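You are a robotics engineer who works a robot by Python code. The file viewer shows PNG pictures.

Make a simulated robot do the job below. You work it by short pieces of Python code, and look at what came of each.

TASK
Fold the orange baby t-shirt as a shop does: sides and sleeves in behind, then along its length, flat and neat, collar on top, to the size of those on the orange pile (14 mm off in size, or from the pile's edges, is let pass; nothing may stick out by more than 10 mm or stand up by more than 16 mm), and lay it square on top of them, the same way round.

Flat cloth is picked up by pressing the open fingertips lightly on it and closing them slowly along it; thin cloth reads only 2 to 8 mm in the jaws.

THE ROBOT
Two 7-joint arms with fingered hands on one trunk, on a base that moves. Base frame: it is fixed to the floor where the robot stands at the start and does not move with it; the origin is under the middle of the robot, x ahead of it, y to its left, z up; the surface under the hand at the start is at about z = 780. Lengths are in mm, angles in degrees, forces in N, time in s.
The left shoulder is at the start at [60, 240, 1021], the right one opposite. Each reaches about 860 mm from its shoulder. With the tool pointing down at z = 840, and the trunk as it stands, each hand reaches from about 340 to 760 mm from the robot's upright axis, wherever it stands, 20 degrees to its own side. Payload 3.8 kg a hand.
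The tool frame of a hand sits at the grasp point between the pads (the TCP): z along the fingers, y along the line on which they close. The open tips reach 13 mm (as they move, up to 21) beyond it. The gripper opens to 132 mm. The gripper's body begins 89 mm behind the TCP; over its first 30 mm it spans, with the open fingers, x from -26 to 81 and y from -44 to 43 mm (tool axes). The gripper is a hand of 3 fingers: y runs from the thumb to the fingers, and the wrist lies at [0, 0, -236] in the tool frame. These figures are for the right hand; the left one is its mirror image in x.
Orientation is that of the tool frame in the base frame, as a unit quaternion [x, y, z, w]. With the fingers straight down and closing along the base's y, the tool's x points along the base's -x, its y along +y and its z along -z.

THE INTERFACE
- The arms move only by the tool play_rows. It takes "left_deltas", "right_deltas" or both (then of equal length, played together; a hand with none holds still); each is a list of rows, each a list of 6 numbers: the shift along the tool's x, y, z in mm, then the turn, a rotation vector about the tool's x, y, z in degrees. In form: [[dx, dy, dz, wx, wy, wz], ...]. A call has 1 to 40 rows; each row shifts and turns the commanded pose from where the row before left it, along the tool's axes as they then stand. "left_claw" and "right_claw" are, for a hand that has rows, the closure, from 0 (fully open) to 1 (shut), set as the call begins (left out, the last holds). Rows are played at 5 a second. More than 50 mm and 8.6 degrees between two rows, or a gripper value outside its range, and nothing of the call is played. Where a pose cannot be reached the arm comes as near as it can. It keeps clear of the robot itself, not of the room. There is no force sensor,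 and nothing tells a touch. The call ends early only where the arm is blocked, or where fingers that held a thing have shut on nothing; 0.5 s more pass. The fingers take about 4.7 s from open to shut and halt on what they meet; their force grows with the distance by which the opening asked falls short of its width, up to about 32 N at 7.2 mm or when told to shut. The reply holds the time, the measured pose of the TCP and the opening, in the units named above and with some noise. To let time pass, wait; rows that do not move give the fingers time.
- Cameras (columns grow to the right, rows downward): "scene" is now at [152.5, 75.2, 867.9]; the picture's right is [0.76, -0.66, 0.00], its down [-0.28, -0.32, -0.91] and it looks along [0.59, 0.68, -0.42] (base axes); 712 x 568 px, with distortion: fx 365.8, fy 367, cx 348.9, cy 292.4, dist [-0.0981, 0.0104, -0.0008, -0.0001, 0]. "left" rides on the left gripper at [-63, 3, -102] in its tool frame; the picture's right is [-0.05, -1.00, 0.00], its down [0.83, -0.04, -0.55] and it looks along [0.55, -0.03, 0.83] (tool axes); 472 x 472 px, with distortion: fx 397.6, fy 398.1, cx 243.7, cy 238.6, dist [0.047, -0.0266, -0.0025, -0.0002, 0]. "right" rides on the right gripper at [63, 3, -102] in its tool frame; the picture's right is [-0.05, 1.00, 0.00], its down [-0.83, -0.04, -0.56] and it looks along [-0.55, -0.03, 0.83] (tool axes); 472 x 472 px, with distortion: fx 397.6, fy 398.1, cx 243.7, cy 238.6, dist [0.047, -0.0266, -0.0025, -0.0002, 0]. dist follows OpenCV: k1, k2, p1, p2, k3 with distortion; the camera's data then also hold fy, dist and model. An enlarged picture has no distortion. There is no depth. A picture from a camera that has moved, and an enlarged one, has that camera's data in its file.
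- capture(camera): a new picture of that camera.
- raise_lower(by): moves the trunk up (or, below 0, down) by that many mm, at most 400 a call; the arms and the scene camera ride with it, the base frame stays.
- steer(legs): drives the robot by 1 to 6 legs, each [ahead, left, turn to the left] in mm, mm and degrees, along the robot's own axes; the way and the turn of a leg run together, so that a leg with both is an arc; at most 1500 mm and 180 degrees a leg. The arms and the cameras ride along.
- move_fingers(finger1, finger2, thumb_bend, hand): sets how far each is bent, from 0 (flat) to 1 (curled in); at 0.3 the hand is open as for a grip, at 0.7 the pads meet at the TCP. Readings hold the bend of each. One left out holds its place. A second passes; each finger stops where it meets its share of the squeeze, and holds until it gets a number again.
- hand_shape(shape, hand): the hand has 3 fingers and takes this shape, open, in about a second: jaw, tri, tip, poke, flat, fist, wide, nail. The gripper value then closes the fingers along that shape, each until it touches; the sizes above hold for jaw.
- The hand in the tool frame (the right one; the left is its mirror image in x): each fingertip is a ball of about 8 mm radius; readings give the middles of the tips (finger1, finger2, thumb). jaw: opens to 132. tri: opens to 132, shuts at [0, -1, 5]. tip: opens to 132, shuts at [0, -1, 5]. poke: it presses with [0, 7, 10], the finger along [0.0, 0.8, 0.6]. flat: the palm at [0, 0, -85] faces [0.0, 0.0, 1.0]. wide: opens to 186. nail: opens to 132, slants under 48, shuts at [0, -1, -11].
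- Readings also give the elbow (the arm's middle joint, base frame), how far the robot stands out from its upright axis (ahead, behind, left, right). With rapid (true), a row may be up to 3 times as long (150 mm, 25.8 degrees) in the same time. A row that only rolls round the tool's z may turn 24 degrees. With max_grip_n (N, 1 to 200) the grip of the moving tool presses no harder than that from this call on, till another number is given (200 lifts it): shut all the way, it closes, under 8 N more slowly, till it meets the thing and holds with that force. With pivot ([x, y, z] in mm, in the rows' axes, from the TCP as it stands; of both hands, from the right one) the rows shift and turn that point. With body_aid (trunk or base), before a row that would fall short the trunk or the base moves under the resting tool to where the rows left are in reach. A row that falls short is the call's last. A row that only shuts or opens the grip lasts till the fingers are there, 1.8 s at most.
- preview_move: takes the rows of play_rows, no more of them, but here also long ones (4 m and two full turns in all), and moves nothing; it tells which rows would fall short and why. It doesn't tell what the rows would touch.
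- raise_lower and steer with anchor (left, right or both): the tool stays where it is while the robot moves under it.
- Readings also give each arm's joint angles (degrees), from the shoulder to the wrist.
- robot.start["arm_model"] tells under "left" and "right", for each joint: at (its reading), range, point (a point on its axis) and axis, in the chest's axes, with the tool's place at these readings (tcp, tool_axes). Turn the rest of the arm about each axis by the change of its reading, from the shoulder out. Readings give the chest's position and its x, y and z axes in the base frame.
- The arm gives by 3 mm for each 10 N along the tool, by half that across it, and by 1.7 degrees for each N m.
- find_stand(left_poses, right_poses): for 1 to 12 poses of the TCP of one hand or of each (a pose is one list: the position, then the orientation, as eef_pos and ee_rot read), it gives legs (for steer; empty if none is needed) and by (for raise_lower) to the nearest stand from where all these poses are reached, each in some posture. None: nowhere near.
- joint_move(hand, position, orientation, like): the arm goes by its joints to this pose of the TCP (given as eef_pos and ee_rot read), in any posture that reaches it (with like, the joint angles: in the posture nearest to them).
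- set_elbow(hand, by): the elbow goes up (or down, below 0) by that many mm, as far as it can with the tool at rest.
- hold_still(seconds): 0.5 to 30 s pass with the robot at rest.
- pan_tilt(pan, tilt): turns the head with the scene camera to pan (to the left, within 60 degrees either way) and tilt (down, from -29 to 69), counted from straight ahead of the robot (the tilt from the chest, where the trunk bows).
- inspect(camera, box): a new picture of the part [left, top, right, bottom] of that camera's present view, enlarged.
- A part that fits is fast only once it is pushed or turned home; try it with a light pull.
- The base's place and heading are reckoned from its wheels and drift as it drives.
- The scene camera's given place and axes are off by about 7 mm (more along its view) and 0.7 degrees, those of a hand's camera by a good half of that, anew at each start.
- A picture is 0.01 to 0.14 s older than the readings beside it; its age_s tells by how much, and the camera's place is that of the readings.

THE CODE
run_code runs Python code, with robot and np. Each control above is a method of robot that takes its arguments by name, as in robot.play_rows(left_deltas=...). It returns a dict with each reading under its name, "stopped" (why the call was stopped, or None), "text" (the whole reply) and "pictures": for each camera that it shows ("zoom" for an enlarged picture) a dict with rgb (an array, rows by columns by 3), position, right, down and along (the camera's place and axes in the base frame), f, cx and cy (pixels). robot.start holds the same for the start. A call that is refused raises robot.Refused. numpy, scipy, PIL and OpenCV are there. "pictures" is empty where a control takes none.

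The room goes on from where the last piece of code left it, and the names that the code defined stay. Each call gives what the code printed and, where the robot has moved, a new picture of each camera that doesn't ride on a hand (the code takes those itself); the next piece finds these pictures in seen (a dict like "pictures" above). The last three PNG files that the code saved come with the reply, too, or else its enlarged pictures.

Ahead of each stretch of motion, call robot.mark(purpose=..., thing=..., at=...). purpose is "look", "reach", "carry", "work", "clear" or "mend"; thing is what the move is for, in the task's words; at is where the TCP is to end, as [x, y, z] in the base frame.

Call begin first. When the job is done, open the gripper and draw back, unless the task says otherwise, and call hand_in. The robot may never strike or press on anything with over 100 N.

Request:
begin()

```text
The code runs in /workdir/runs/start0.
t: 0.0
left_eef_pos: [279.1, 423.4, 1030.3]
left_ee_rot: [0.001, 1.0, 0.0, 0.003]
left_opening: 131.9
left_shape: jaw
left_bend: [0.3, 0.3, 0.3]
left_fingertips: [[-12.6, 74.7, 5.0], [11.6, 73.7, 5.0], [-0.2, -74.5, 3.2]]
left_joint angles: [-60.1, 91.7, 128.8, 116.8, -55.9, 115.5, -56.6]
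left_elbow: [47.1, 547.1, 1121.9]
right_eef_pos: [363.4, 64.5, 1015.4]
right_ee_rot: [-0.002, 1.0, 0.002, -0.003]
right_opening: 131.9
right_shape: jaw
right_bend: [0.3, 0.3, 0.3]
right_fingertips: [[11.0, 74.5, 4.9], [-11.6, 74.3, 5.9], [0.1, -75.1, 3.9]]
right_joint angles: [149.8, 37.0, -70.8, 96.8, 121.7, -97.9, 7.0]
right_elbow: [376.0, -229.9, 1194.9]
trunk travel left (down, up): [-313.0, 169.0]
robot x, y, heading: [-2.2, -1.9, -0.2]
stands out: [450.0, 290.0, 620.0, 300.0]
chest position: [53.1, -0.1, 1013.6]
chest axes: [[0.8506, 0.0, -0.5259], [0.0, 1.0, 0.0], [0.5259, 0.0, 0.8506]]
head pan, tilt: [49.1, 25.0]
at 0 s; pictures: scene
```

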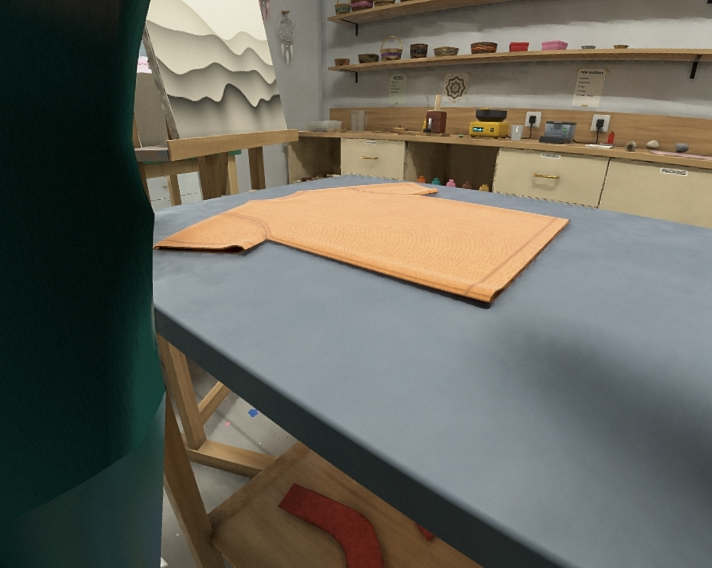

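```python
import json, numpy as np
from PIL import Image
print({k:v for k,v in robot.start.items() if k not in ('pictures','text')})
def save(p,name):
    Image.fromarray(p['rgb']).save(name)
for c in ['left','right']:
    r=robot.capture(camera=c)
    p=r['pictures'][c]
    print({k:v for k,v in p.items() if k!='rgb'})
    save(p,c+'.png')
print(r['text'])
```

```text
{'stopped': None, 't': 0.0, 'left_eef_pos': [279.1, 423.4, 1030.3], 'left_ee_rot': [0.001, 1.0, 0.0, 0.003], 'left_opening': 131.9, 'left_shape': 'jaw', 'left_bend': [0.3, 0.3, 0.3], 'left_fingertips': [[-12.6, 74.7, 5.0], [11.6, 73.7, 5.0], [-0.2, -74.5, 3.2]], 'left_joint angles': [-60.1, 91.7, 128.8, 116.8, -55.9, 115.5, -56.6], 'left_elbow': [47.1, 547.1, 1121.9], 'right_eef_pos': [363.4, 64.5, 1015.4], 'right_ee_rot': [-0.002, 1.0, 0.002, -0.003], 'right_opening': 131.9, 'right_shape': 'jaw', 'right_bend': [0.3, 0.3, 0.3], 'right_fingertips': [[11.0, 74.5, 4.9], [-11.6, 74.3, 5.9], [0.1, -75.1, 3.9]], 'right_joint angles': [149.8, 37.0, -70.8, 96.8, 121.7, -97.9, 7.0], 'right_elbow': [376.0, -229.9, 1194.9], 'trunk travel left (down, up)': [-313.0, 169.0], 'robot x, y, heading': [-2.2, -1.9, -0.2], 'stands out': [450.0, 290.0, 620.0, 300.0], 'chest position': [53.1, -0.1, 1013.6], 'chest axes': [[0.8506, 0.0, -0.5259], [0.0, 1.0, 0.0], [0.5259, 0.0, 0.8506]], 'head pan, tilt': [49.1, 25.0], 'arm_model': {'left': {'at': [-60.15, 91.7, 128.76, 116.83, -55.9, 115.51, -56.59], 'range': [[-66.0, 170.0], [-23.0, 147.0], [-147.0, 147.0], [2.0, 144.0], [-164.0, 164.0], [-115.0, 115.0], [-172.0, 172.0]], 'point': [[20.0, 173.9, 0.0], [2.3, 239.9, 9.8], [-20.1, 332.7, 25.1], [-62.3, 547.2, 88.4], [-25.0, 524.2, 178.0], [57.6, 423.5, 332.9], [86.8, 423.5, 286.3]], 'axis': [[0.0, -0.9553, -0.2955], [0.4978, 0.2563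, -0.8286], [0.2315, -0.9599, -0.1578], [0.9114, 0.2708, -0.3098], [-0.408, 0.4976, -0.7655], [0.467, 0.8342, 0.2933], [-0.5323, 0.0004, 0.8466]], 'slides': [False, False, False, False, False, False, False], 'tcp': [183.4, 423.4, 132.8], 'tool_axes': [[-0.8466, 0.0011, -0.5323], [0.0011, 1.0, 0.0003], [0.5323, -0.0004, -0.8466]]}, 'right': {'at': [149.76, 37.01, -70.77, 96.81, 121.73, -97.86, 6.95], 'range': [[-66.0, 170.0], [-23.0, 147.0], [-147.0, 147.0], [2.0, 144.0], [-164.0, 164.0], [-115.0, 115.0], [-172.0, 172.0]], 'point': [[20.0, -173.9, 0.0], [30.3, -231.7, 36.3], [76.1, -239.8, 121.1], [179.4, -229.7, 323.7], [175.9, -135.2, 355.2], [139.7, 63.6, 366.4], [168.4, 63.8, 319.5]], 'axis': [[0.0, -0.9553, 0.2955], [0.8639, -0.1488, -0.4812], [0.4738, -0.0838, 0.8766], [-0.872, -0.1839, 0.4537], [-0.1785, 0.9824, 0.0551], [0.8463, 0.1248, 0.5179], [0.5216, 0.0035, -0.8532]], 'slides': [False, False, False, False, False, False, False], 'tcp': [263.0, 64.4, 164.7], 'tool_axes': [[-0.8532, -0.0037, -0.5216], [-0.005, 1.0, 0.001], [0.5216, 0.0035, -0.8532]]}}}
{'position': array([ 341. ,  426.9, 1133.5]), 'right': array([ 0.0511, -0.9987,  0.    ]), 'down': array([-0.8343, -0.0427,  0.5496]), 'along': array([-0.5489, -0.0281, -0.8354]), 'f': 397.6, 'cx': 243.7, 'cy': 238.6, 'fy': 398.1, 'dist': array([ 0.047 , -0.0266, -0.0025, -0.0002,  0.    ]), 'model': 'radial', 'age_s': 0.023}
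{'position': array([ 299.6,   67.5, 1117.4]), 'right': array([0.0482, 0.9989, 0.004 ]), 'down': array([ 0.8341, -0.0425,  0.5499]), 'along': array([ 0.5495, -0.0232, -0.8352]), 'f': 397.6, 'cx': 243.7, 'cy': 238.6, 'fy': 398.1, 'dist': array([ 0.047 , -0.0266, -0.0025, -0.0002,  0.    ]), 'model': 'radial', 'age_s': 0.041}
taken
at 0 s; pictures: left.png, right.png
```

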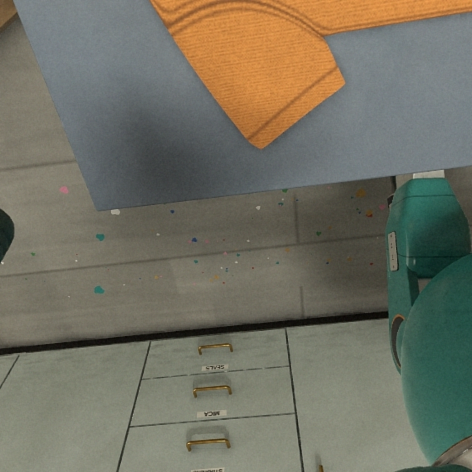

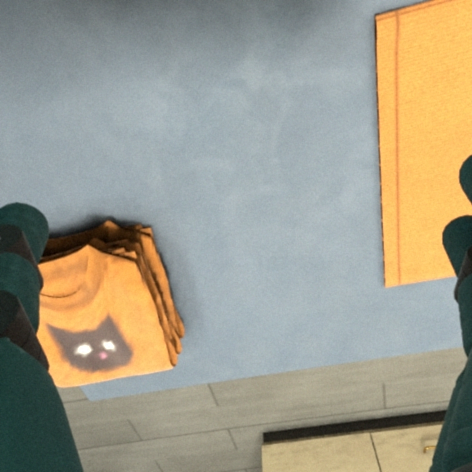

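```python
import cv2
from scipy.spatial.transform import Rotation as Rot
def ray(p,uv):
    uv=np.atleast_2d(np.array(uv,float))
    K=np.array([[p['f'],0,p['cx']],[0,p.get('fy',p['f']),p['cy']],[0,0,1]])
    d=np.array(p.get('dist',np.zeros(5)),float)
    n=cv2.undistortPointsIter(uv.reshape(-1,1,2),K,d,None,None,(cv2.TERM_CRITERIA_COUNT|cv2.TERM_CRITERIA_EPS,100,1e-9)).reshape(-1,2)
    return n[:,:1]*np.array(p['right'])+n[:,1:]*np.array(p['down'])+np.array(p['along'])
def onz(p,uv,z=780):
    r=ray(p,uv); o=np.array(p['position'])
    t=(z-o[2])/r[:,2]
    return o+t[:,None]*r
def proj(p,X):
    X=np.atleast_2d(np.array(X,float))-np.array(p['position'])
    c=np.stack([X@np.array(p['right']),X@np.array(p['down']),X@np.array(p['along'])],1)
    K=np.array([[p['f'],0,p['cx']],[0,p.get('fy',p['f']),p['cy']],[0,0,1]])
    d=np.array(p.get('dist',np.zeros(5)),float)
    uv,_=cv2.projectPoints(c.reshape(-1,1,3),np.zeros(3),np.zeros(3),K,d)
    uv=uv.reshape(-1,2); uv[c[:,2]<=1]=-1e4
    return uv
def ortho(p,x0,x1,y0,y1,z=780,s=1.0,grid=50):
    # top view: up=+x, left=+y
    xs=np.arange(x1,x0,-1/s); ys=np.arange(y1,y0,-1/s)
    X,Y=np.meshgrid(xs,ys,indexing='ij')
    P=np.stack([X.ravel(),Y.ravel(),np.full(X.size,z)],1)
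    Q=P-np.array(p['position'])
    c=np.stack([Q@np.array(p['right']),Q@np.array(p['down']),Q@np.array(p['along'])],1)
    bad=c[:,2]<=1
    a=c[:,0]/c[:,2]; b=c[:,1]/c[:,2]; r2=a*a+b*b
    k1,k2,p1,p2,k3=p.get('dist',np.zeros(5))
    f=1+k1*r2+k2*r2*r2+k3*r2**3
    u=(a*f+2*p1*a*b+p2*(r2+2*a*a))*p['f']+p['cx']; v=(b*f+p1*(r2+2*b*b)+2*p2*a*b)*p.get('fy',p['f'])+p['cy']
    bad|=r2>2.5
    u[bad]=-100; v[bad]=-100
    im=cv2.remap(np.ascontiguousarray(p['rgb']),u.reshape(X.shape).astype(np.float32),v.reshape(X.shape).astype(np.float32),cv2.INTER_CUBIC)
    if grid:
        ov=im.copy()
        for x in np.arange(np.ceil(x0/grid)*grid,x1,grid):
            r=int(round((x1-x)*s)); cv2.line(ov,(0,r),(im.shape[1],r),(255,255,255),1)
        for y in np.arange(np.ceil(y0/grid)*grid,y1,grid):
            c_=int(round((y1-y)*s)); cv2.line(ov,(c_,0),(c_,im.shape[0]),(255,255,255),1)
        im=cv2.addWeighted(ov,0.3,im,0.7,0)
        for x in np.arange(np.ceil(x0/grid)*grid,x1,grid):
            r=int(round((x1-x)*s)); cv2.putText(im,str(int(x)),(2,r-2),0,0.4,(255,255,0),1)
        for y in np.arange(np.ceil(y0/grid)*grid,y1,grid):
            c_=int(round((y1-y)*s)); cv2.putText(im,str(int(y)),(c_+2,12),0,0.4,(0,255,255),1)
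    return im
def sv(im,n): Image.fromarray(im).save(n)
S0=robot.capture(camera='scene')['pictures']['scene']
L0=robot.capture(camera='left')['pictures']['left']
R0=robot.capture(camera='right')['pictures']['right']
print(onz(S0,[[489,303],[570,219],[268,239],[245,250],[155,249],[437,191],[405,182]]))
print(onz(L0,[[262,149],[346,82],[326,36],[98,211],[440,165]]))
print(onz(R0,[[375,14],[385,287],[185,335],[150,226],[88,400],[460,348]]))
sv(ortho(S0,100,900,-400,700,s=0.8),'a.png')
sv(ortho(L0,100,900,-400,700,s=0.8),'b.png')
sv(ortho(R0,100,900,-400,700,s=0.8),'c.png')
```

```text
[[324.3016209  157.40754379 780.        ]
 [575.17750892 202.0643555  780.        ]
 [293.49291397 340.72857219 780.        ]
 [265.78027    327.02188625 780.        ]
 [212.76906418 378.90917789 780.        ]
 [595.90924571 393.64262042 780.        ]
 [625.78783889 480.27414368 780.        ]]
[[208.41208637 403.17143802 780.        ]
 [269.6808766  337.33766349 780.        ]
 [302.71739222 359.8692518  780.        ]
 [134.37657648 563.92795585 780.        ]
 [200.41858951 234.99926762 780.        ]]
[[ 330.27724046  163.71867811  780.        ]
 [ 593.28477824  210.35814317  780.        ]
 [ 656.7818079   -19.18353713  780.        ]
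 [ 502.00577082  -33.94660022  780.        ]
 [ 774.3258538  -166.75892967  780.        ]
 [ 695.97951553  315.53713836  780.        ]]
at 0 s; pictures: a.png, b.png, c.png
```

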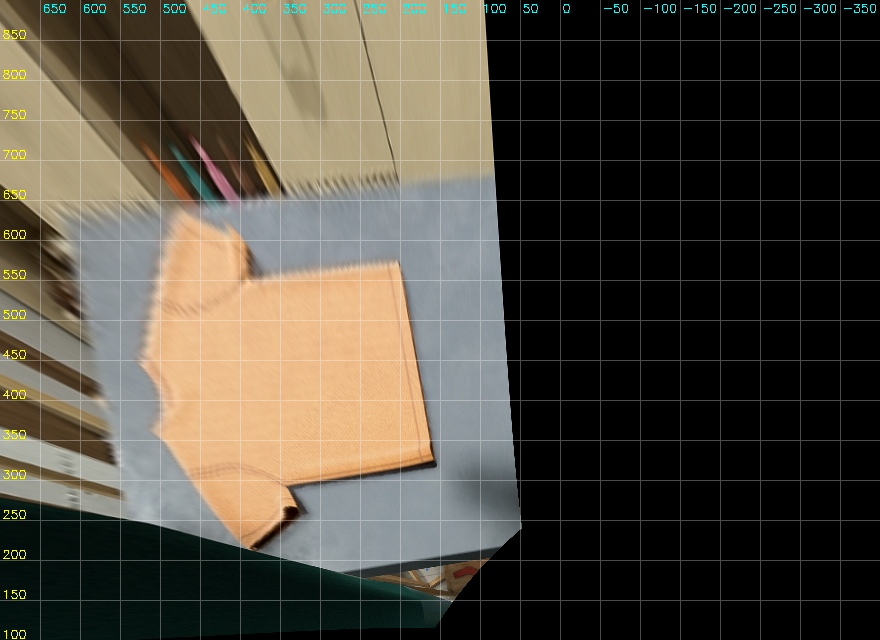

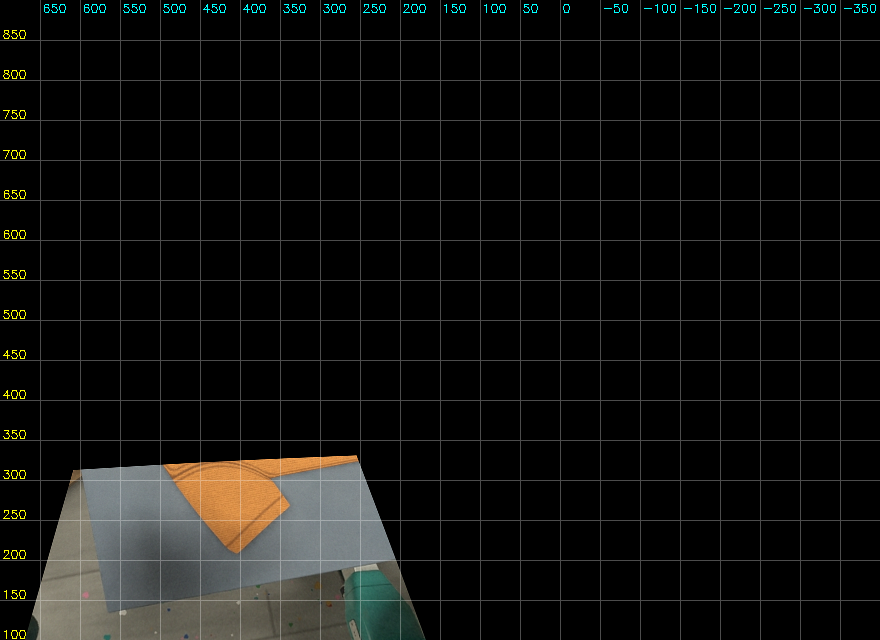

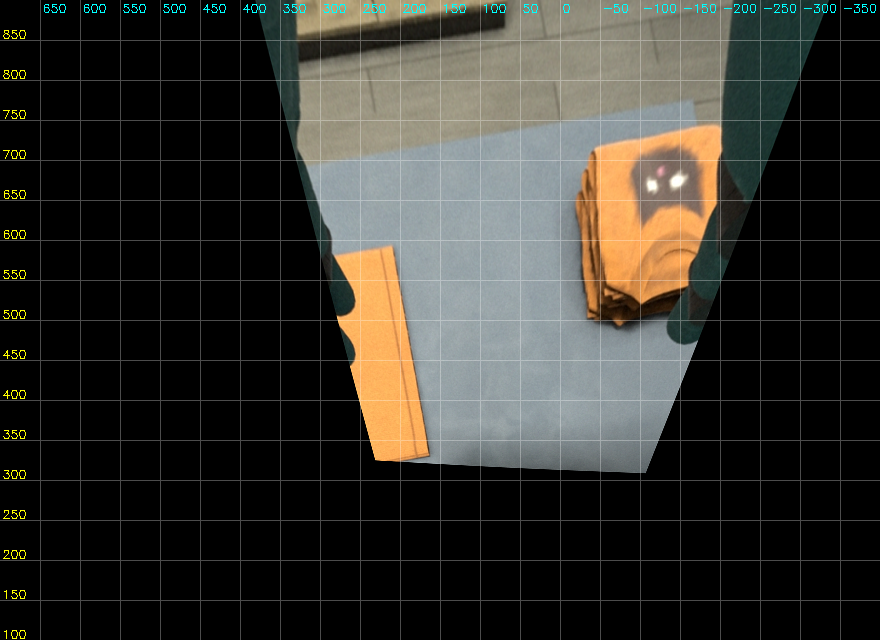

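```python
z1=robot.inspect(camera='right',box=[0,190,220,410])['pictures']['zoom']; sv(z1['rgb'],'a.png')
z2=robot.inspect(camera='scene',box=[140,160,360,300])['pictures']['zoom']; sv(z2['rgb'],'b.png')
z3=robot.inspect(camera='scene',box=[360,160,600,320])['pictures']['zoom']; sv(z3['rgb'],'c.png')
print({k:v for k,v in z1.items() if k!='rgb'},z1['rgb'].shape)
```

```text
{'position': array([ 299.6,   67.5, 1117.4]), 'right': array([0.0482, 0.9989, 0.004 ]), 'down': array([ 0.8341, -0.0425,  0.5499]), 'along': array([ 0.5495, -0.0232, -0.8352]), 'f': 857.4, 'cx': 519.8, 'cy': 104.4, 'age_s': 0.041} (472, 472, 3)
at 0 s; pictures: a.png, b.png, c.png
```

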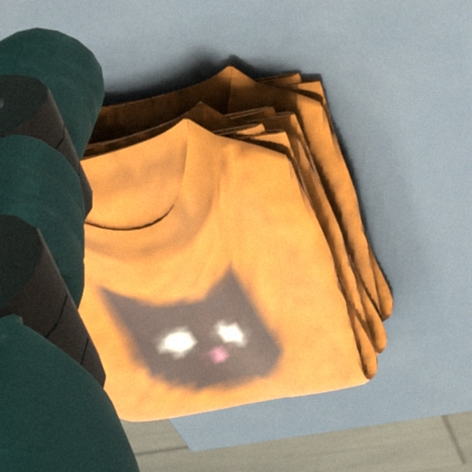

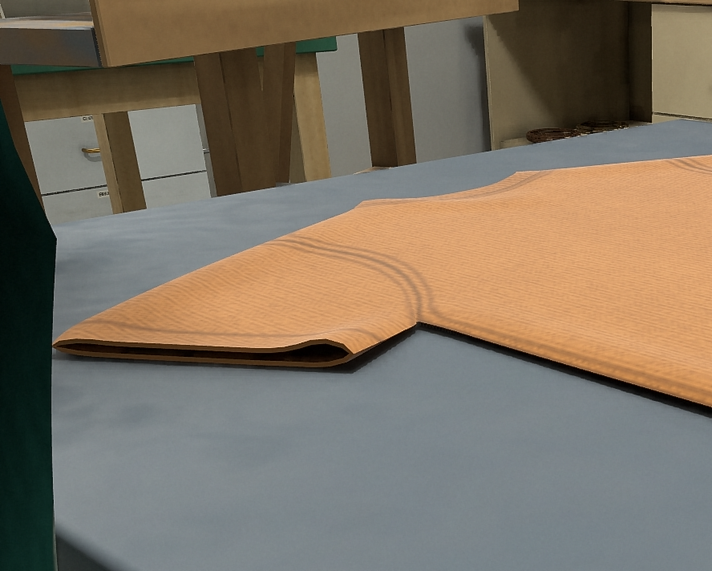

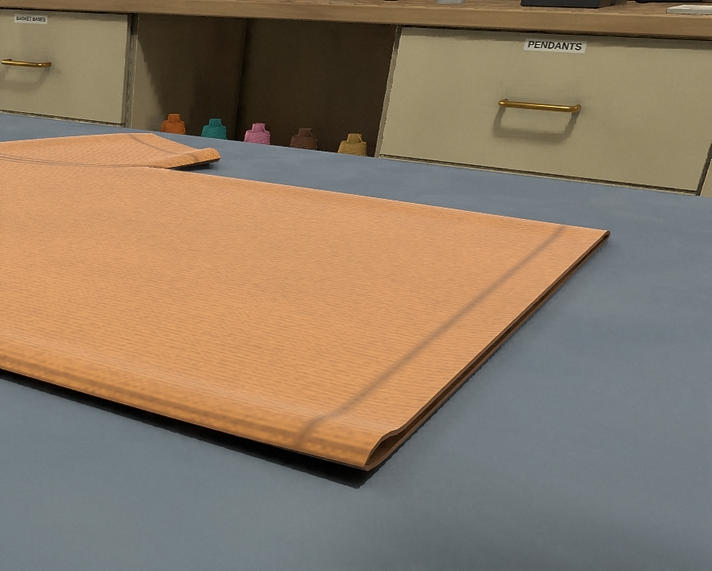

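```python
robot.mark(purpose='look',thing='orange pile',at=[363,64,1015])
r=robot.pan_tilt(pan=-5,tilt=20)
print(r['text'])
S1=robot.capture(camera='scene')['pictures']['scene']
print({k:v for k,v in S1.items() if k!='rgb'})
c=proj(S1,[[560,-90,805]])[0]; print(c)
Z1=robot.inspect(camera='scene',box=[int(c[0]-120),int(c[1]-90),int(c[0]+120),int(c[1]+90)])['pictures']['zoom']; sv(Z1['rgb'],'a.png')
```

```text
t: 1.6
left_eef_pos: [279.1, 423.4, 1030.3]
left_ee_rot: [0.001, 1.0, 0.0, 0.003]
left_opening: 131.9
left_shape: jaw
left_bend: [0.3, 0.3, 0.3]
left_fingertips: [[-12.6, 74.7, 5.0], [11.6, 73.7, 5.0], [-0.2, -74.5, 3.2]]
left_joint angles: [-60.1, 91.7, 128.8, 116.8, -55.9, 115.5, -56.6]
left_elbow: [47.1, 547.1, 1121.9]
right_eef_pos: [363.4, 64.5, 1015.4]
right_ee_rot: [-0.002, 1.0, 0.002, -0.003]
right_opening: 131.9
right_shape: jaw
right_bend: [0.3, 0.3, 0.3]
right_fingertips: [[11.0, 74.5, 4.9], [-11.6, 74.3, 5.9], [0.1, -75.1, 3.9]]
right_joint angles: [149.8, 37.0, -70.8, 96.8, 121.7, -97.9, 7.0]
right_elbow: [376.0, -229.9, 1194.9]
trunk travel left (down, up): [-313.0, 169.0]
robot x, y, heading: [-2.2, -1.9, -0.2]
stands out: [450.0, 290.0, 620.0, 300.0]
chest position: [53.1, -0.1, 1013.6]
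chest axes: [[0.8506, 0.0, -0.5259], [0.0, 1.0, 0.0], [0.5259, 0.0, 0.8506]]
head pan, tilt: [-4.9, 19.9]
{'position': array([189. ,  -8.7, 876.4]), 'right': array([-0.0858, -0.9963,  0.    ]), 'down': array([-0.3392,  0.0292, -0.9402]), 'along': array([ 0.9368, -0.0806, -0.3405]), 'f': 365.8, 'cx': 348.9, 'cy': 292.4, 'fy': 367.0, 'dist': array([-0.0981,  0.0104, -0.0008, -0.0001,  0.    ]), 'model': 'radial', 'age_s': 0.027}
[396.23821107 233.37823651]
at 2 s; pictures: scene, a.png
```

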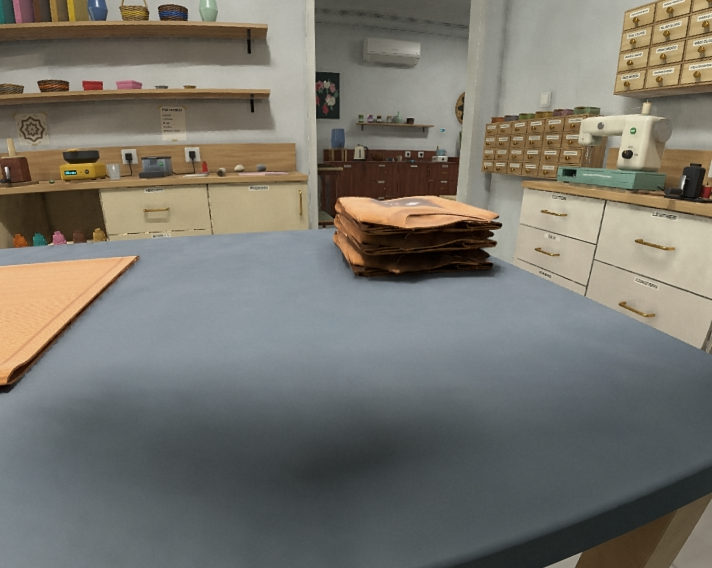

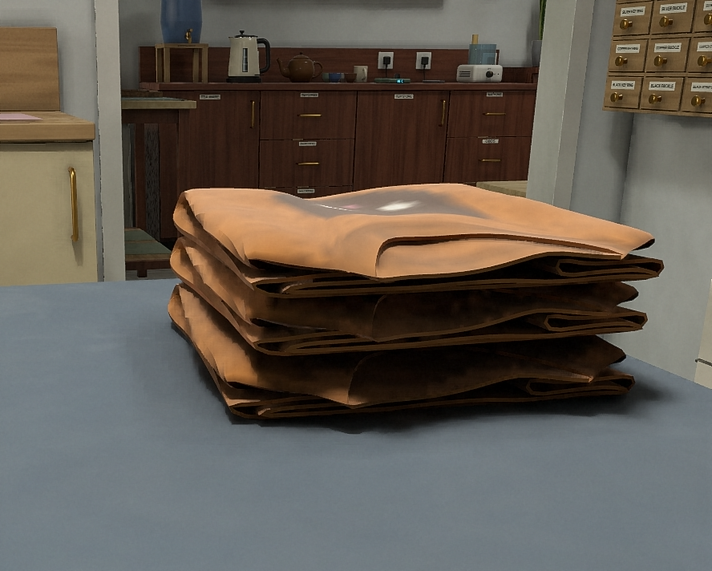

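```python
Z2=robot.inspect(camera='scene',box=[325,185,420,285])['pictures']['zoom']; sv(Z2['rgb'],'a.png')
Z3=robot.inspect(camera='scene',box=[415,185,510,285])['pictures']['zoom']; sv(Z3['rgb'],'b.png')
z4=robot.inspect(camera='right',box=[30,210,200,400])['pictures']['zoom']; sv(cv2.resize(z4['rgb'],None,fx=2,fy=2,interpolation=cv2.INTER_CUBIC),'c.png')
print(Z2['rgb'].shape,z4['rgb'].shape)
```

```text
(571, 712, 3) (472, 472, 3)
at 2 s; pictures: a.png, b.png, c.png
```

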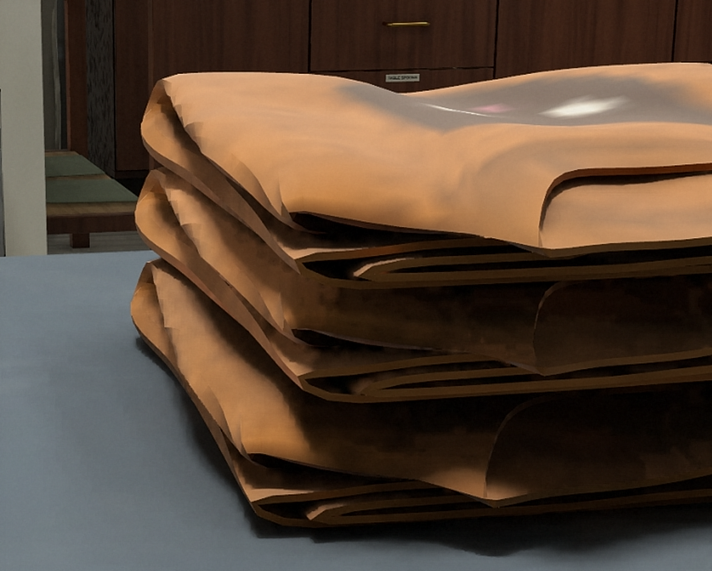

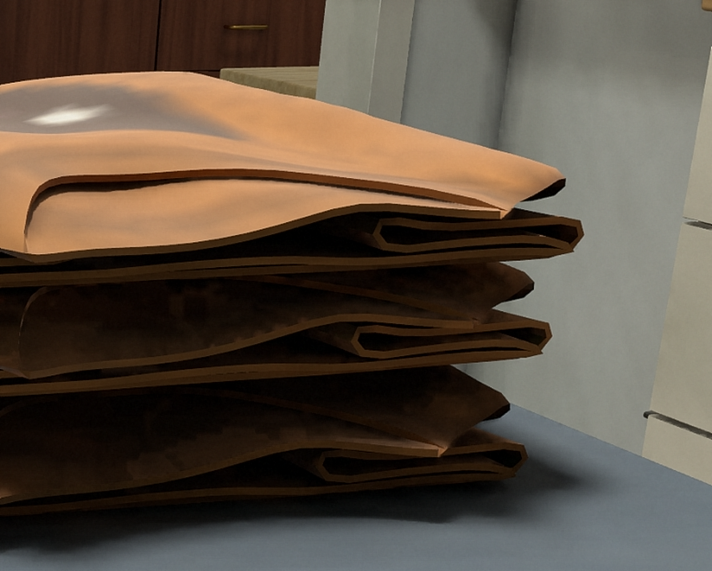

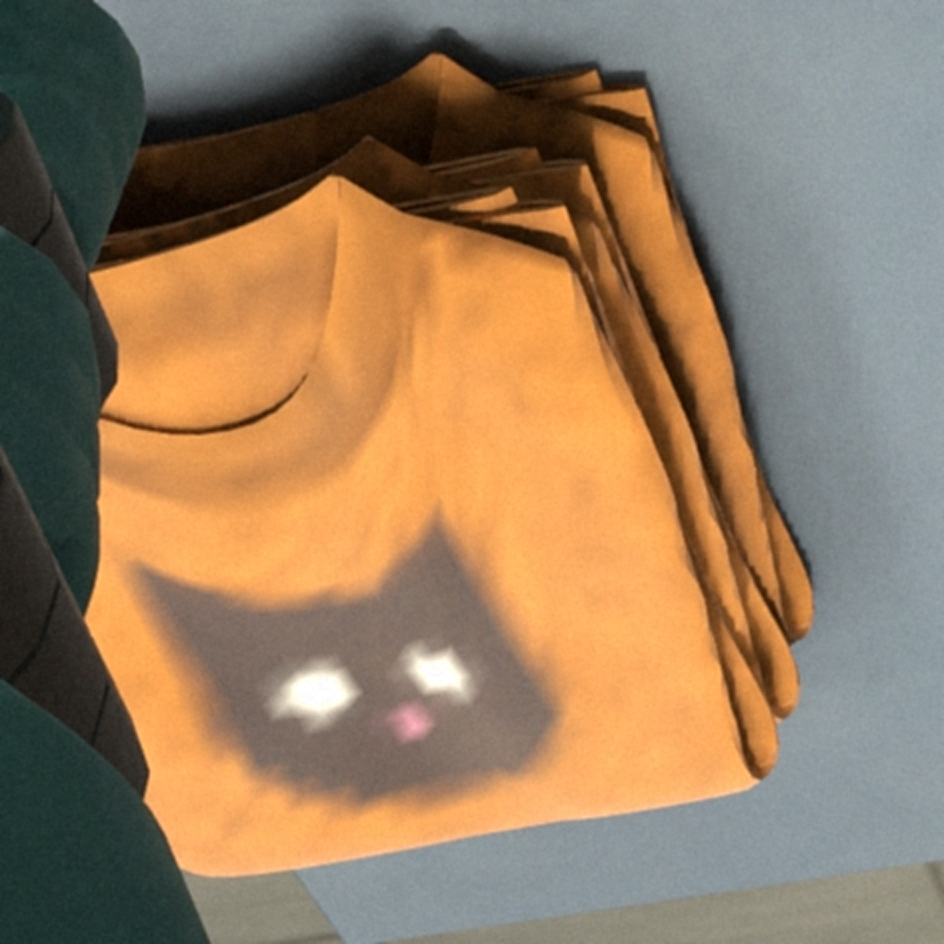

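```python
np.set_printoptions(precision=1,suppress=True,linewidth=150)
def tri(*obs):
    A=np.zeros((3,3)); b=np.zeros(3); L=[]
    for p,uv in obs:
        d=ray(p,uv)[0]; d/=np.linalg.norm(d); M=np.eye(3)-np.outer(d,d); A+=M; b+=M@np.array(p['position']); L.append((M,np.array(p['position'])))
    X=np.linalg.solve(A,b)
    return X,[round(float(np.linalg.norm(M@(X-o))),1) for M,o in L]
h=lambda u,v:((u+.5)/2-.5,(v+.5)/2-.5)
print('neck top',tri((Z2,(543,252)),(z4,h(337,176))))
print('neck mid',tri((Z2,(537,372)),(z4,h(368,136))))
print('neck bot',tri((Z2,(490,503)),(z4,h(440,54))))
print('hem top',tri((Z2,(298,262)),(z4,h(567,207))))
print('hem mid',tri((Z2,(300,378)),(z4,h(585,164))))
print('hem bot',tri((Z2,(251,505)),(z4,h(647,88))))
print('shoulder top',tri((Z2,(290,214)),(z4,h(568,260))))
print('far top',tri((Z2,(160,82)),(z4,h(757,783))))
print('far bot',tri((Z2,(131,310)),(z4,h(805,635))))
print('eye',tri((Z2,(588,106)),(z4,h(315,690))))
print('table corner',onz(R0,[[88,400]]), 'far edge',onz(S1,[[100,239],[300,231]]),'right edge',onz(S1,[[520,267],[700,349]]),'near edge',onz(S1,[[440,558],[700,472]]))
for z in [822,826,830,834]:
    print(z,onz(z4,[h(200,876),h(757,783),h(480,832),h(568,260),h(680,540)],z).ravel())
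```

```text
neck top (array([495. , -82.1, 820.8]), [1.7, 1.7])
neck mid (array([498.9, -83.2, 801.5]), [1.6, 1.6])
neck bot (array([493. , -74.5, 782. ]), [2.6, 2.6])
hem top (array([506.6, -44.9, 817.4]), [3.3, 3.3])
hem mid (array([509.8, -46.1, 798.3]), [3.1, 3.1])
hem bot (array([505.2, -37.4, 778.7]), [3.6, 3.6])
shoulder top (array([514.2, -44.6, 823.6]), [3.2, 3.2])
far top (array([654.6, -30.8, 829.9]), [4.8, 4.8])
far bot (array([663.6, -25.9, 778.3]), [3.0, 3.0])
eye (array([ 621.4, -119.5,  827.8]), [3.2, 3.2])
table corner [[ 774.3 -166.8  780. ]] far edge [[702.7 298.4 780. ]
 [719.8  16.8 780. ]] right edge [[ 512.4 -205.4  780. ]
 [ 339.8 -227.2  780. ]] near edge [[ 247.9  -37.9  780. ]
 [ 261.4 -137.3  780. ]]
822 [ 688.9 -163.5  822.   662.9  -28.3  822.   676.5  -94.5  822.   514.8  -41.9  822.   586.8  -33.1  822. ]
826 [ 683.6 -160.4  826.   657.9  -27.   826.   671.4  -92.3  826.   511.9  -40.4  826.   582.9  -31.7  826. ]
830 [ 678.3 -157.3  830.   653.   -25.7  830.   666.3  -90.1  830.   509.   -38.9  830.   579.1  -30.4  830. ]
834 [ 673.1 -154.1  834.   648.1  -24.4  834.   661.2  -87.9  834.   506.1  -37.4  834.   575.2  -29.   834. ]
at 2 s; pictures: none, as the robot has not moved
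```

```python
def online(p,uv,P0,ang):
    # intersect ray with vertical plane through P0 with normal heading ang
    n=np.array([np.cos(np.radians(ang)),np.sin(np.radians(ang)),0]); d=ray(p,uv)[0]; o=np.array(p['position'])
    return o+d*((np.array(P0)-o)@n)/(d@n)
for ang in (6,8,10):
  for nm,P0,l,rr in [('top',[506.6,-44.9,817],(298,262),(582,232)),('mid',[509.8,-46.1,798],(300,378),(551,335)),('bot',[505.2,-37.4,779],(251,505),(527,458))]:
    a=online(Z2,l,P0,ang); b=online(Z3,rr,P0,ang); print(ang,nm,a,b,round(np.linalg.norm((a-b)[:2]),1))
  a=online(Z2,(543,252),[495,-82,821],ang); b=online(Z3,(502,215),[495,-82,821],ang); print('neck',a,b,np.linalg.norm(a-b))
sv(ortho(z4,470,720,-220,20,z=826,s=3,grid=20),'a.png')
```

```text
6 top [506.9 -48.1 818.3] [ 521.4 -185.6  819.5] 138.2
6 mid [510.1 -49.1 799.1] [ 524.3 -184.2  801.2] 135.9
6 bot [505.6 -40.9 779.6] [ 520.3 -180.9  780.3] 140.8
neck [495.2 -83.8 821.3] [ 503.4 -162.3  825.5] 79.09182599897365
8 top [507.1 -48.2 818.2] [ 526.8 -188.5  818.6] 141.7
8 mid [510.2 -49.1 799.1] [ 529.6 -187.   800. ] 139.3
8 bot [505.7 -40.9 779.5] [ 525.8 -183.8  778.7] 144.3
neck [495.3 -83.8 821.3] [ 506.5 -163.8  825. ] 80.89748210902911
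10 top [507.2 -48.2 818.2] [ 532.4 -191.5  817.6] 145.5
10 mid [510.3 -49.1 799.1] [ 535.2 -189.9  798.8] 143.0
10 bot [505.8 -40.9 779.5] [ 531.5 -186.8  777. ] 148.1
neck [495.3 -83.8 821.3] [ 509.7 -165.4  824.5] 82.89595310764435
at 2 s; pictures: a.png
```

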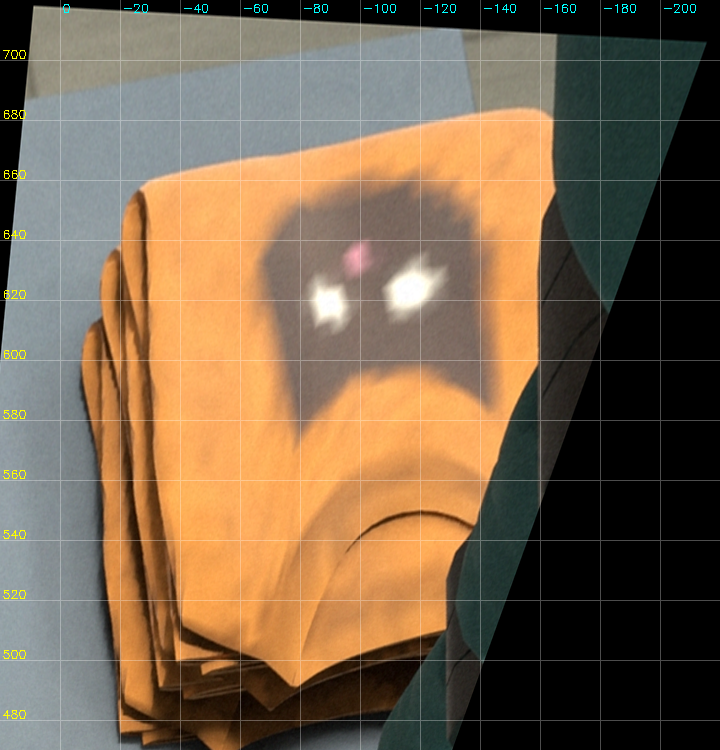

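```python
print('flap',online(Z3,(375,235),[506.6,-44.9,817],9),online(Z3,(582,232),[506.6,-44.9,817],9))
print('cabinet foot',onz(L0,[[20,351],[236,330],[380,318]],0))
print('leg/shelf',onz(S0,[[305,443],[210,520],[190,447],[275,465]],200))
AM=robot.start['arm_model']
def fk(hand,q,pts=False):
    m=AM[hand]; R=np.eye(3); t=np.zeros(3); P=[];A=[]
    for i in range(7):
        ax=np.array(m['axis'][i]); ax/=np.linalg.norm(ax); p=np.array(m['point'][i])
        P.append(R@p+t); A.append(R@ax)
        Ri=Rot.from_rotvec(ax*np.radians(q[i]-m['at'][i])).as_matrix()
        t=R@(p-Ri@p)+t; R=R@Ri
    T=np.array(m['tool_axes']).T
    o=(R@np.array(m['tcp'])+t,R@T)
    return o+(np.array(P),np.array(A)) if pts else o
def ik(hand,p,R,q0,it=80):
    rg=np.array(AM[hand]['range']); q=np.array(q0,float); mid=rg.mean(1); hw=(rg[:,1]-rg[:,0])/2
    for k in range(it):
        pp,RR,P,A=fk(hand,q,True)
        e=np.r_[(p-pp)/300,Rot.from_matrix(R@RR.T).as_rotvec()]
        J=np.vstack([np.cross(A,pp-P).T/300,A.T])
        Ji=J.T@np.linalg.inv(J@J.T+1e-4*np.eye(6))
        g=-((q-mid)/hw)**5*0.15*(k<it-15)
        dq=Ji@e+(np.eye(7)-Ji@J)@g
        dq*=min(1,0.3/np.abs(dq).max()) if np.abs(dq).max()>0 else 1
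        q=np.clip(q+np.degrees(dq),rg[:,0],rg[:,1])
    pp,RR=fk(hand,q)
    return q,np.linalg.norm(p-pp),np.degrees(Rot.from_matrix(R@RR.T).magnitude()),np.min(np.minimum(q-rg[:,0],rg[:,1]-q))
C=np.array(robot.start['chest axes']).T; cp=np.array(robot.start['chest position'])
for hd in ('left','right'):
    p,R=fk(hd,robot.start[hd+'_joint angles']); print(C@p+cp, Rot.from_matrix(C@R).as_quat())
print(AM['left']['axis'])
```

```text
flap [ 523.3 -150.2  819.2] [ 529.6 -189.9  818.1]
cabinet foot [[-1006.8  1282.5     0. ]
 [ -843.6   397.2     0. ]
 [ -747.4  -161.7     0. ]]
leg/shelf [[473.2 600.6 200. ]
 [223.1 559.1 200. ]
 [259.2 759.6 200. ]
 [387.2 591.7 200. ]]
[ 279.1  423.3 1030.5] [ 0.  1. -0.  0.]
[ 363.6   64.2 1015.5] [-0.  1.  0. -0.]
[[0.0, -0.9553, -0.2955], [0.4978, 0.2563, -0.8286], [0.2315, -0.9599, -0.1578], [0.9114, 0.2708, -0.3098], [-0.408, 0.4976, -0.7655], [0.467, 0.8342, 0.2933], [-0.5323, 0.0004, 0.8466]]
at 2 s; pictures: none, as the robot has not moved
```

```python
robot.mark(purpose='look',thing='orange pile and t-shirt',at=[363,64,1175])
r=robot.raise_lower(by=160)
print(r['text'])
S2=robot.capture(camera='scene')['pictures']['scene']
R2=robot.capture(camera='right')['pictures']['right']
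L2=robot.capture(camera='left')['pictures']['left']
print({k:v for k,v in S2.items() if k!='rgb'})
sv(R2['rgb'],'a.png'); sv(L2['rgb'],'b.png')
```

```text
t: 4.2
left_eef_pos: [280.4, 423.8, 1188.4]
left_ee_rot: [0.002, 1.0, 0.001, 0.001]
left_opening: 131.9
left_shape: jaw
left_bend: [0.3, 0.3, 0.3]
left_fingertips: [[-12.6, 74.7, 5.0], [11.6, 73.7, 5.0], [-0.2, -74.5, 3.2]]
left_joint angles: [-43.9, 107.7, 86.5, 107.5, -61.6, 113.8, -58.3]
left_elbow: [39.0, 541.9, 1292.0]
right_eef_pos: [365.0, 64.8, 1173.4]
right_ee_rot: [-0.002, 1.0, 0.003, -0.003]
right_opening: 131.9
right_shape: jaw
right_bend: [0.3, 0.3, 0.3]
right_fingertips: [[11.0, 74.5, 4.9], [-11.6, 74.3, 5.9], [0.1, -75.1, 3.9]]
right_joint angles: [113.3, 24.7, -52.7, 85.9, 104.9, -111.7, 1.0]
right_elbow: [342.0, -209.9, 1292.0]
trunk travel left (down, up): [-473.0, 9.0]
robot x, y, heading: [-2.1, -1.9, -0.2]
stands out: [430.0, 280.0, 620.0, 300.0]
chest position: [-8.8, 0.2, 1176.9]
chest axes: [[0.9866, -0.0001, -0.1634], [0.0001, 1.0, -0.0001], [0.1634, 0.0001, 0.9866]]
head pan, tilt: [-4.9, 19.9]
{'position': array([ 210.7,   -8.7, 1069.6]), 'right': array([-0.1, -1. ,  0. ]), 'down': array([-0.3,  0. , -0.9]), 'along': array([ 0.9, -0.1, -0.3]), 'f': 365.8, 'cx': 348.9, 'cy': 292.4, 'fy': 367.0, 'dist': array([-0.1,  0. , -0. , -0. ,  0. ]), 'model': 'radial', 'age_s': 0.025}
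at 4 s; pictures: scene, a.png, b.png
```

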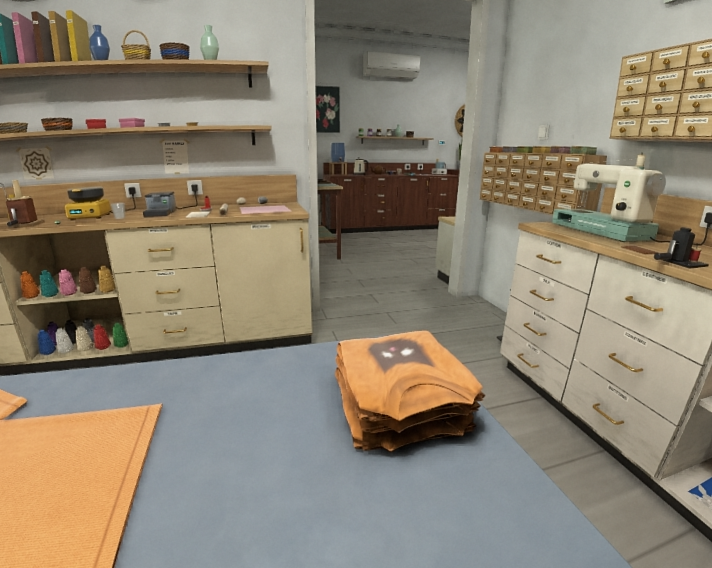

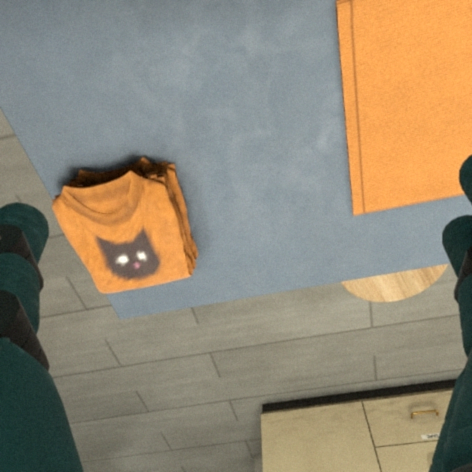

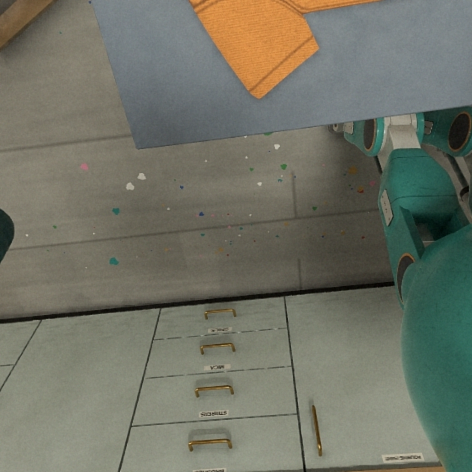

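```python
Z5=robot.inspect(camera='scene',box=[325,320,495,456])['pictures']['zoom']; sv(Z5['rgb'],'a.png')
z6=robot.inspect(camera='right',box=[45,145,205,305])['pictures']['zoom']; sv(cv2.resize(z6['rgb'],None,fx=2,fy=2,interpolation=cv2.INTER_CUBIC),'b.png')
np.set_printoptions(precision=2,suppress=True,linewidth=150)
print('table corners', tri((L0,(97,211)),(L2,(136,149))), tri((R0,(88,400)),(R2,(120,319))))
print('hem', tri((R0,(385,287)),(R2,(353,215)),(S2,(161,404)),(S1,(138,256))))
print('sleeve tip', tri((L0,(262,149)),(L2,(259,99))),tri((L0,(346,82)),(L2,(320,48))))
```

```text
table corners (array([147.07, 556.79, 801.51]), [0.3, 0.3]) (array([ 785.2 , -169.56,  773.07]), [2.3, 2.3])
hem (array([599.92, 205.43, 778.69]), [7.6, 9.1, 9.2, 7.9])
sleeve tip (array([218.28, 404.5 , 806.11]), [0.4, 0.4]) (array([271.17, 337.37, 782.98]), [1.1, 1.1])
at 4 s; pictures: a.png, b.png
```

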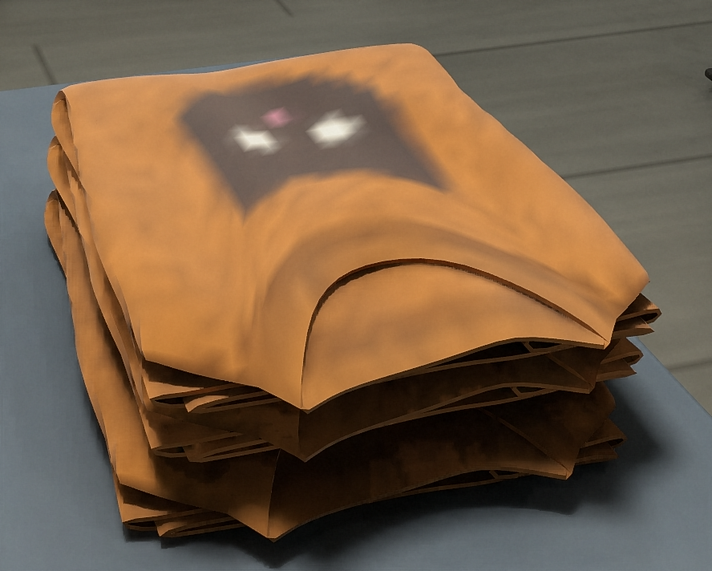

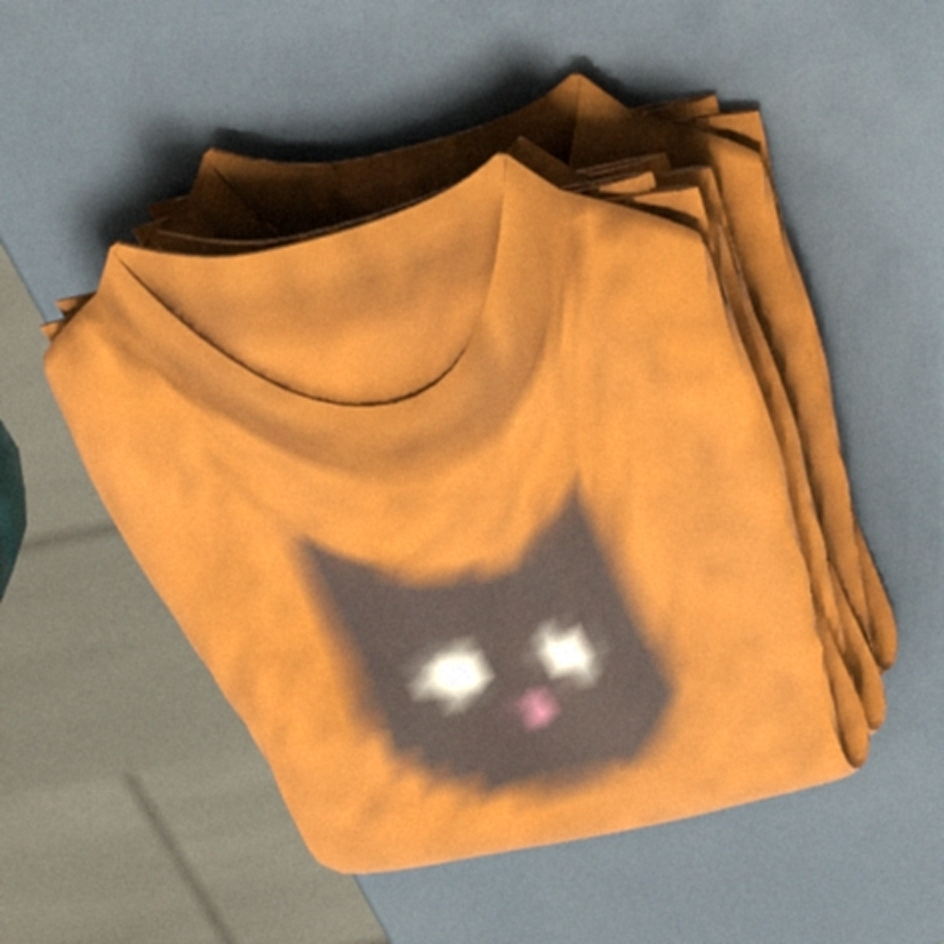

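```python
np.set_printoptions(precision=1,suppress=True,linewidth=150)
TH=np.radians(10); ea=np.array([np.cos(TH),np.sin(TH),0]); eb=np.array([-np.sin(TH),np.cos(TH),0]); ez=np.array([0,0,1.])
def ab(X): X=np.array(X); return np.stack([X@ea,X@eb,X[...,2]],-1)
def xy(a,b,z): return a*ea+b*eb+z*ez
pts={'neckL':[(Z2,(543,252)),(Z5,(305,412)),(z4,h(337,176)),(z6,h(505,153))],
'neckR':[(Z3,(502,217)),(Z5,(607,348)),None,(z6,h(117,244))],
'hemL':[(Z2,(298,262)),(Z5,(148,398)),(z4,h(567,207)),(z6,h(697,187))],
'hemR':[(Z3,(582,228)),(Z5,(661,313)),None,(z6,h(41,326))],
'shL':[(Z2,(290,214)),(Z5,(145,359)),(z4,h(568,260)),(z6,h(701,236))],
'shR':[(Z3,(565,182)),(Z5,(648,281)),None,(z6,h(45,362))],
'farL':[(Z2,(160,82)),(Z5,(62,90)),(z4,h(757,783)),(z6,h(855,768))],
'farR':[(Z3,(195,72)),(Z5,(420,45)),(z4,h(195,872)),(z6,h(330,868))],
'bneckL':[(Z2,(490,503)),(Z5,(272,541)),(z4,h(440,54)),(z6,h(579,73))],
'bneckR':[(Z3,(442,456)),(Z5,(568,479)),None,(z6,h(210,149))],
'bhemL':[(Z2,(251,505)),(Z5,(123,523)),(z4,h(647,88)),(z6,h(761,111))],
'flapR':[(Z3,(377,232)),(Z5,(527,345)),None,None],
}
for k,v in pts.items():
    s=tri(v[0],v[1]); 
    o=f'{k:7s} scene {ab(s[0])} {s[1]}'
    if v[3]:
        s2=tri(v[0],v[3]); o+=f' low+hand {ab(s2[0])} {s2[1]}  hand@z {ab(onz(v[3][0],v[3][1],s[0][2]))[0]}'
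    print(o)
```

```text
neckL   scene [ 486.3 -173.9  818.9] [0.4, 0.4] low+hand [ 471.9 -164.7  821.1] [3.1, 3.1]  hand@z [ 473.5 -162.6  818.9]
neckR   scene [ 485.4 -259.6  822. ] [0.6, 0.6] low+hand [ 472.2 -249.1  824.1] [1.4, 1.4]  hand@z [ 473.6 -249.   822. ]
hemL    scene [ 505.3 -138.9  815.6] [0.9, 0.9] low+hand [ 489.4 -130.6  817.9] [4.2, 4.2]  hand@z [ 491.1 -127.1  815.6]
hemR    scene [ 501.4 -288.   816.4] [0.7, 0.7] low+hand [ 488.7 -277.4  818.6] [1.3, 1.3]  hand@z [ 490.1 -277.5  816.4]
shL     scene [ 512.5 -139.9  822.2] [0.7, 0.7] low+hand [ 497.9 -131.8  823.9] [4.3, 4.3]  hand@z [ 499.4 -128.   822.2]
shR     scene [ 506.1 -286.3  824.1] [1.0, 1.0] low+hand [ 494.  -276.4  825.7] [1.6, 1.6]  hand@z [ 495.3 -276.   824.1]
farL    scene [ 649.4 -150.5  830.2] [0.7, 0.7] low+hand [ 637.4 -141.9  830.4] [6.4, 6.4]  hand@z [ 638.1 -135.5  830.2]
farR    scene [ 647.3 -285.5  831.4] [0.9, 0.9] low+hand [ 636.8 -275.5  831.5] [5.0, 5.0]  hand@z [ 638.2 -270.4  831.4]
bneckL  scene [ 487.9 -167.5  777.7] [0.4, 0.4] low+hand [ 471.5 -157.3  782.6] [3.7, 3.7]  hand@z [ 474.1 -155.3  777.7]
bneckR  scene [ 484.7 -252.9  780.8] [0.9, 0.9] low+hand [ 469.3 -241.   785.4] [1.8, 1.8]  hand@z [ 471.6 -241.7  780.8]
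bhemL   scene [ 507.5 -132.4  774.3] [0.3, 0.3] low+hand [ 490.5 -123.1  779.2] [4.8, 4.8]  hand@z [ 493.  -119.6  774.3]
flapR   scene [ 496.  -242.6  818.5] [0.7, 0.7]
at 4 s; pictures: none, as the robot has not moved
```

```python
def Rax(ax,deg): return Rot.from_rotvec(np.array(ax,float)/np.linalg.norm(ax)*np.radians(deg)).as_matrix()
def Rdown(yaw):  # tool y at heading yaw (deg from table's a axis, to the left)
    y=np.cos(np.radians(yaw))*ea+np.sin(np.radians(yaw))*eb; z=-ez; return np.stack([np.cross(y,z),y,z],1)
st=r
C0=np.array(st['chest axes']).T; cp0=np.array(st['chest position'])
def chain(hand,poses,a0,b0,hd,q0,C=C0,cp=cp0):
    B=Rax(ez,hd); o=xy(a0,b0,0); out=[]; q=q0
    for p,R in poses:
        pc=C.T@(B.T@(p-o)-cp); Rc=C.T@B.T@R
        q,e,er,m=ik(hand,pc,Rc,q); out.append((q.copy(),e,er,m))
    return out
# tilt about +b by +t: z=-ez -> fingers point toward -a (wrist far)
def T(t,yaw): return Rax(eb,t)@Rdown(yaw)
print(T(45,180)[:,2])
for yawL,yawR in [(180,180),(0,0)]:
  PR=[(xy(365,122,795),T(0,yawR)),(xy(465,122,805),T(45,yawR)),(xy(608,122,795),T(0,yawR)),(xy(510,122,805),T(-45,yawR))]
  PL=[(xy(312,330,795),T(0,yawL+33)),(xy(420,330,890),T(20,yawL)),(xy(520,330,805),T(45,yawL-33)),(xy(662,330,795),T(0,yawL-33)),(xy(455,330,805),T(-45,yawL+33))]
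  for a0 in (0,-60):
    for hand,P in (('right',PR),('left',PL)):
        print(yawL,a0,hand)
        for q,e,er,m in chain(hand,P,a0,225,10,st[hand+'_joint angles']): print('   ',q,round(e,1),round(er,1),round(m,1))
```

```text
[-0.7 -0.1 -0.7]
180 0 right
    [ 78.6  46.9 -86.9 113.5  72.2 -73.5 -94.2] 0.0 0.0 30.5
    [  82.6   11.9  -77.6   19.2  104.8 -112.3 -156. ] 26.3 1.1 2.7
    [  83.9   19.1  -74.9   34.2   84.1  -76.3 -148.5] 0.0 0.0 23.5
    [ 67.5  43.5 -84.6 111.2  15.3 -76.3 -82. ] 0.0 0.0 32.8
180 0 left
    [ -66.   147.    60.   122.9 -102.7   45.9  133.4] 160.7 24.1 0.0
    [-66.  147.   68.4  86.7 -51.8  70.2  48.6] 180.1 25.4 0.0
    [-66.  147.   50.6  48.2 -20.2  88.2 -15.9] 380.6 50.7 0.0
    [-66.  147.   56.2  59.9 -49.7  48.4   1.7] 400.1 42.3 0.0
    [ -66.   147.    54.6  128.3 -162.4   76.9  172. ] 272.8 31.0 0.0
180 -60 right
    [  79.7   44.3  -84.9  100.5   76.9  -73.  -105.2] 0.0 0.0 42.0
    [  87.3    5.6  -80.4    2.   105.  -115.  -165.8] 75.5 3.6 0.0
    [  87.9    5.6  -81.     2.    95.1  -76.1 -167.1] 50.9 0.9 0.0
    [ 119.2  -23.   -81.     2.    91.9  -52.2 -172. ] 482.0 42.6 0.0
180 -60 left
    [-66.  147.   60.4 112.1 -92.3  44.7 119.3] 178.7 24.8 0.0
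    [-66.  147.   66.9  74.3 -48.   73.5  40.8] 229.8 30.2 0.0
    [-66.  147.   48.2  37.4 -16.1  92.6 -20.1] 439.8 56.5 0.0
    [-66.  147.   54.   50.2 -42.1  50.   -5.4] 464.4 47.4 0.0
    [-66.  147.   53.2 118.1  18.9 -65.8  -6.5] 281.7 32.7 0.0
0 0 right
    [ 77.2  46.9 -85.3 113.5  71.6 -74.8  85.3] 0.0 0.0 30.5
    [  82.6   12.   -78.1   19.2  105.3 -112.2   24. ] 26.4 1.0 2.8
    [ 83.5  19.  -73.3  34.1  82.5 -76.8  31.4] 0.0 0.0 32.1
    [ 59.2  42.  -74.7 111.1  12.4 -78.3  89.4] 0.0 0.0 32.9
0 0 left
    [ -66.   147.    60.   122.9 -102.7   45.9  -46.6] 160.6 24.1 0.0
    [ -66.   147.    68.4   86.7  -51.8   70.2 -131.4] 180.1 25.4 0.0
    [ -66.   147.    63.9   43.2  -23.1   97.4 -172. ] 405.5 59.4 0.0
    [ -66.   147.    61.2   58.9  -51.7   50.5 -172. ] 401.3 47.3 0.0
    [ -66.   147.    52.   128.4 -163.9   76.5   -1.1] 271.0 34.3 0.0
0 -60 right
    [ 78.5  44.2 -83.2 100.5  76.1 -74.2  74.5] 0.0 0.0 40.8
    [  87.3    5.6  -80.     2.   104.5 -115.    14.1] 75.5 3.6 0.0
    [ 87.9   5.6 -81.    2.   95.1 -76.1  12.9] 51.0 0.9 0.0
    [  77.1  -23.   -95.3    2.    80.   -61.8 -172. ] 255.0 138.7 0.0
0 -60 left
    [-66.  147.   60.4 112.1 -92.3  44.7 -60.7] 178.6 24.8 0.0
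    [ -66.   147.    67.    74.3  -48.1   73.6 -139.2] 229.9 30.2 0.0
    [ -66.   147.    64.5   30.   -18.8  105.  -172. ] 472.6 66.8 0.0
    [ -66.   147.    65.8   47.1  -45.1   54.7 -172. ] 469.0 59.4 0.0
    [ -66.   147.    53.1  118.2 -161.1   65.8   -6.5] 281.8 32.7 0.0
at 4 s; pictures: none, as the robot has not moved
```

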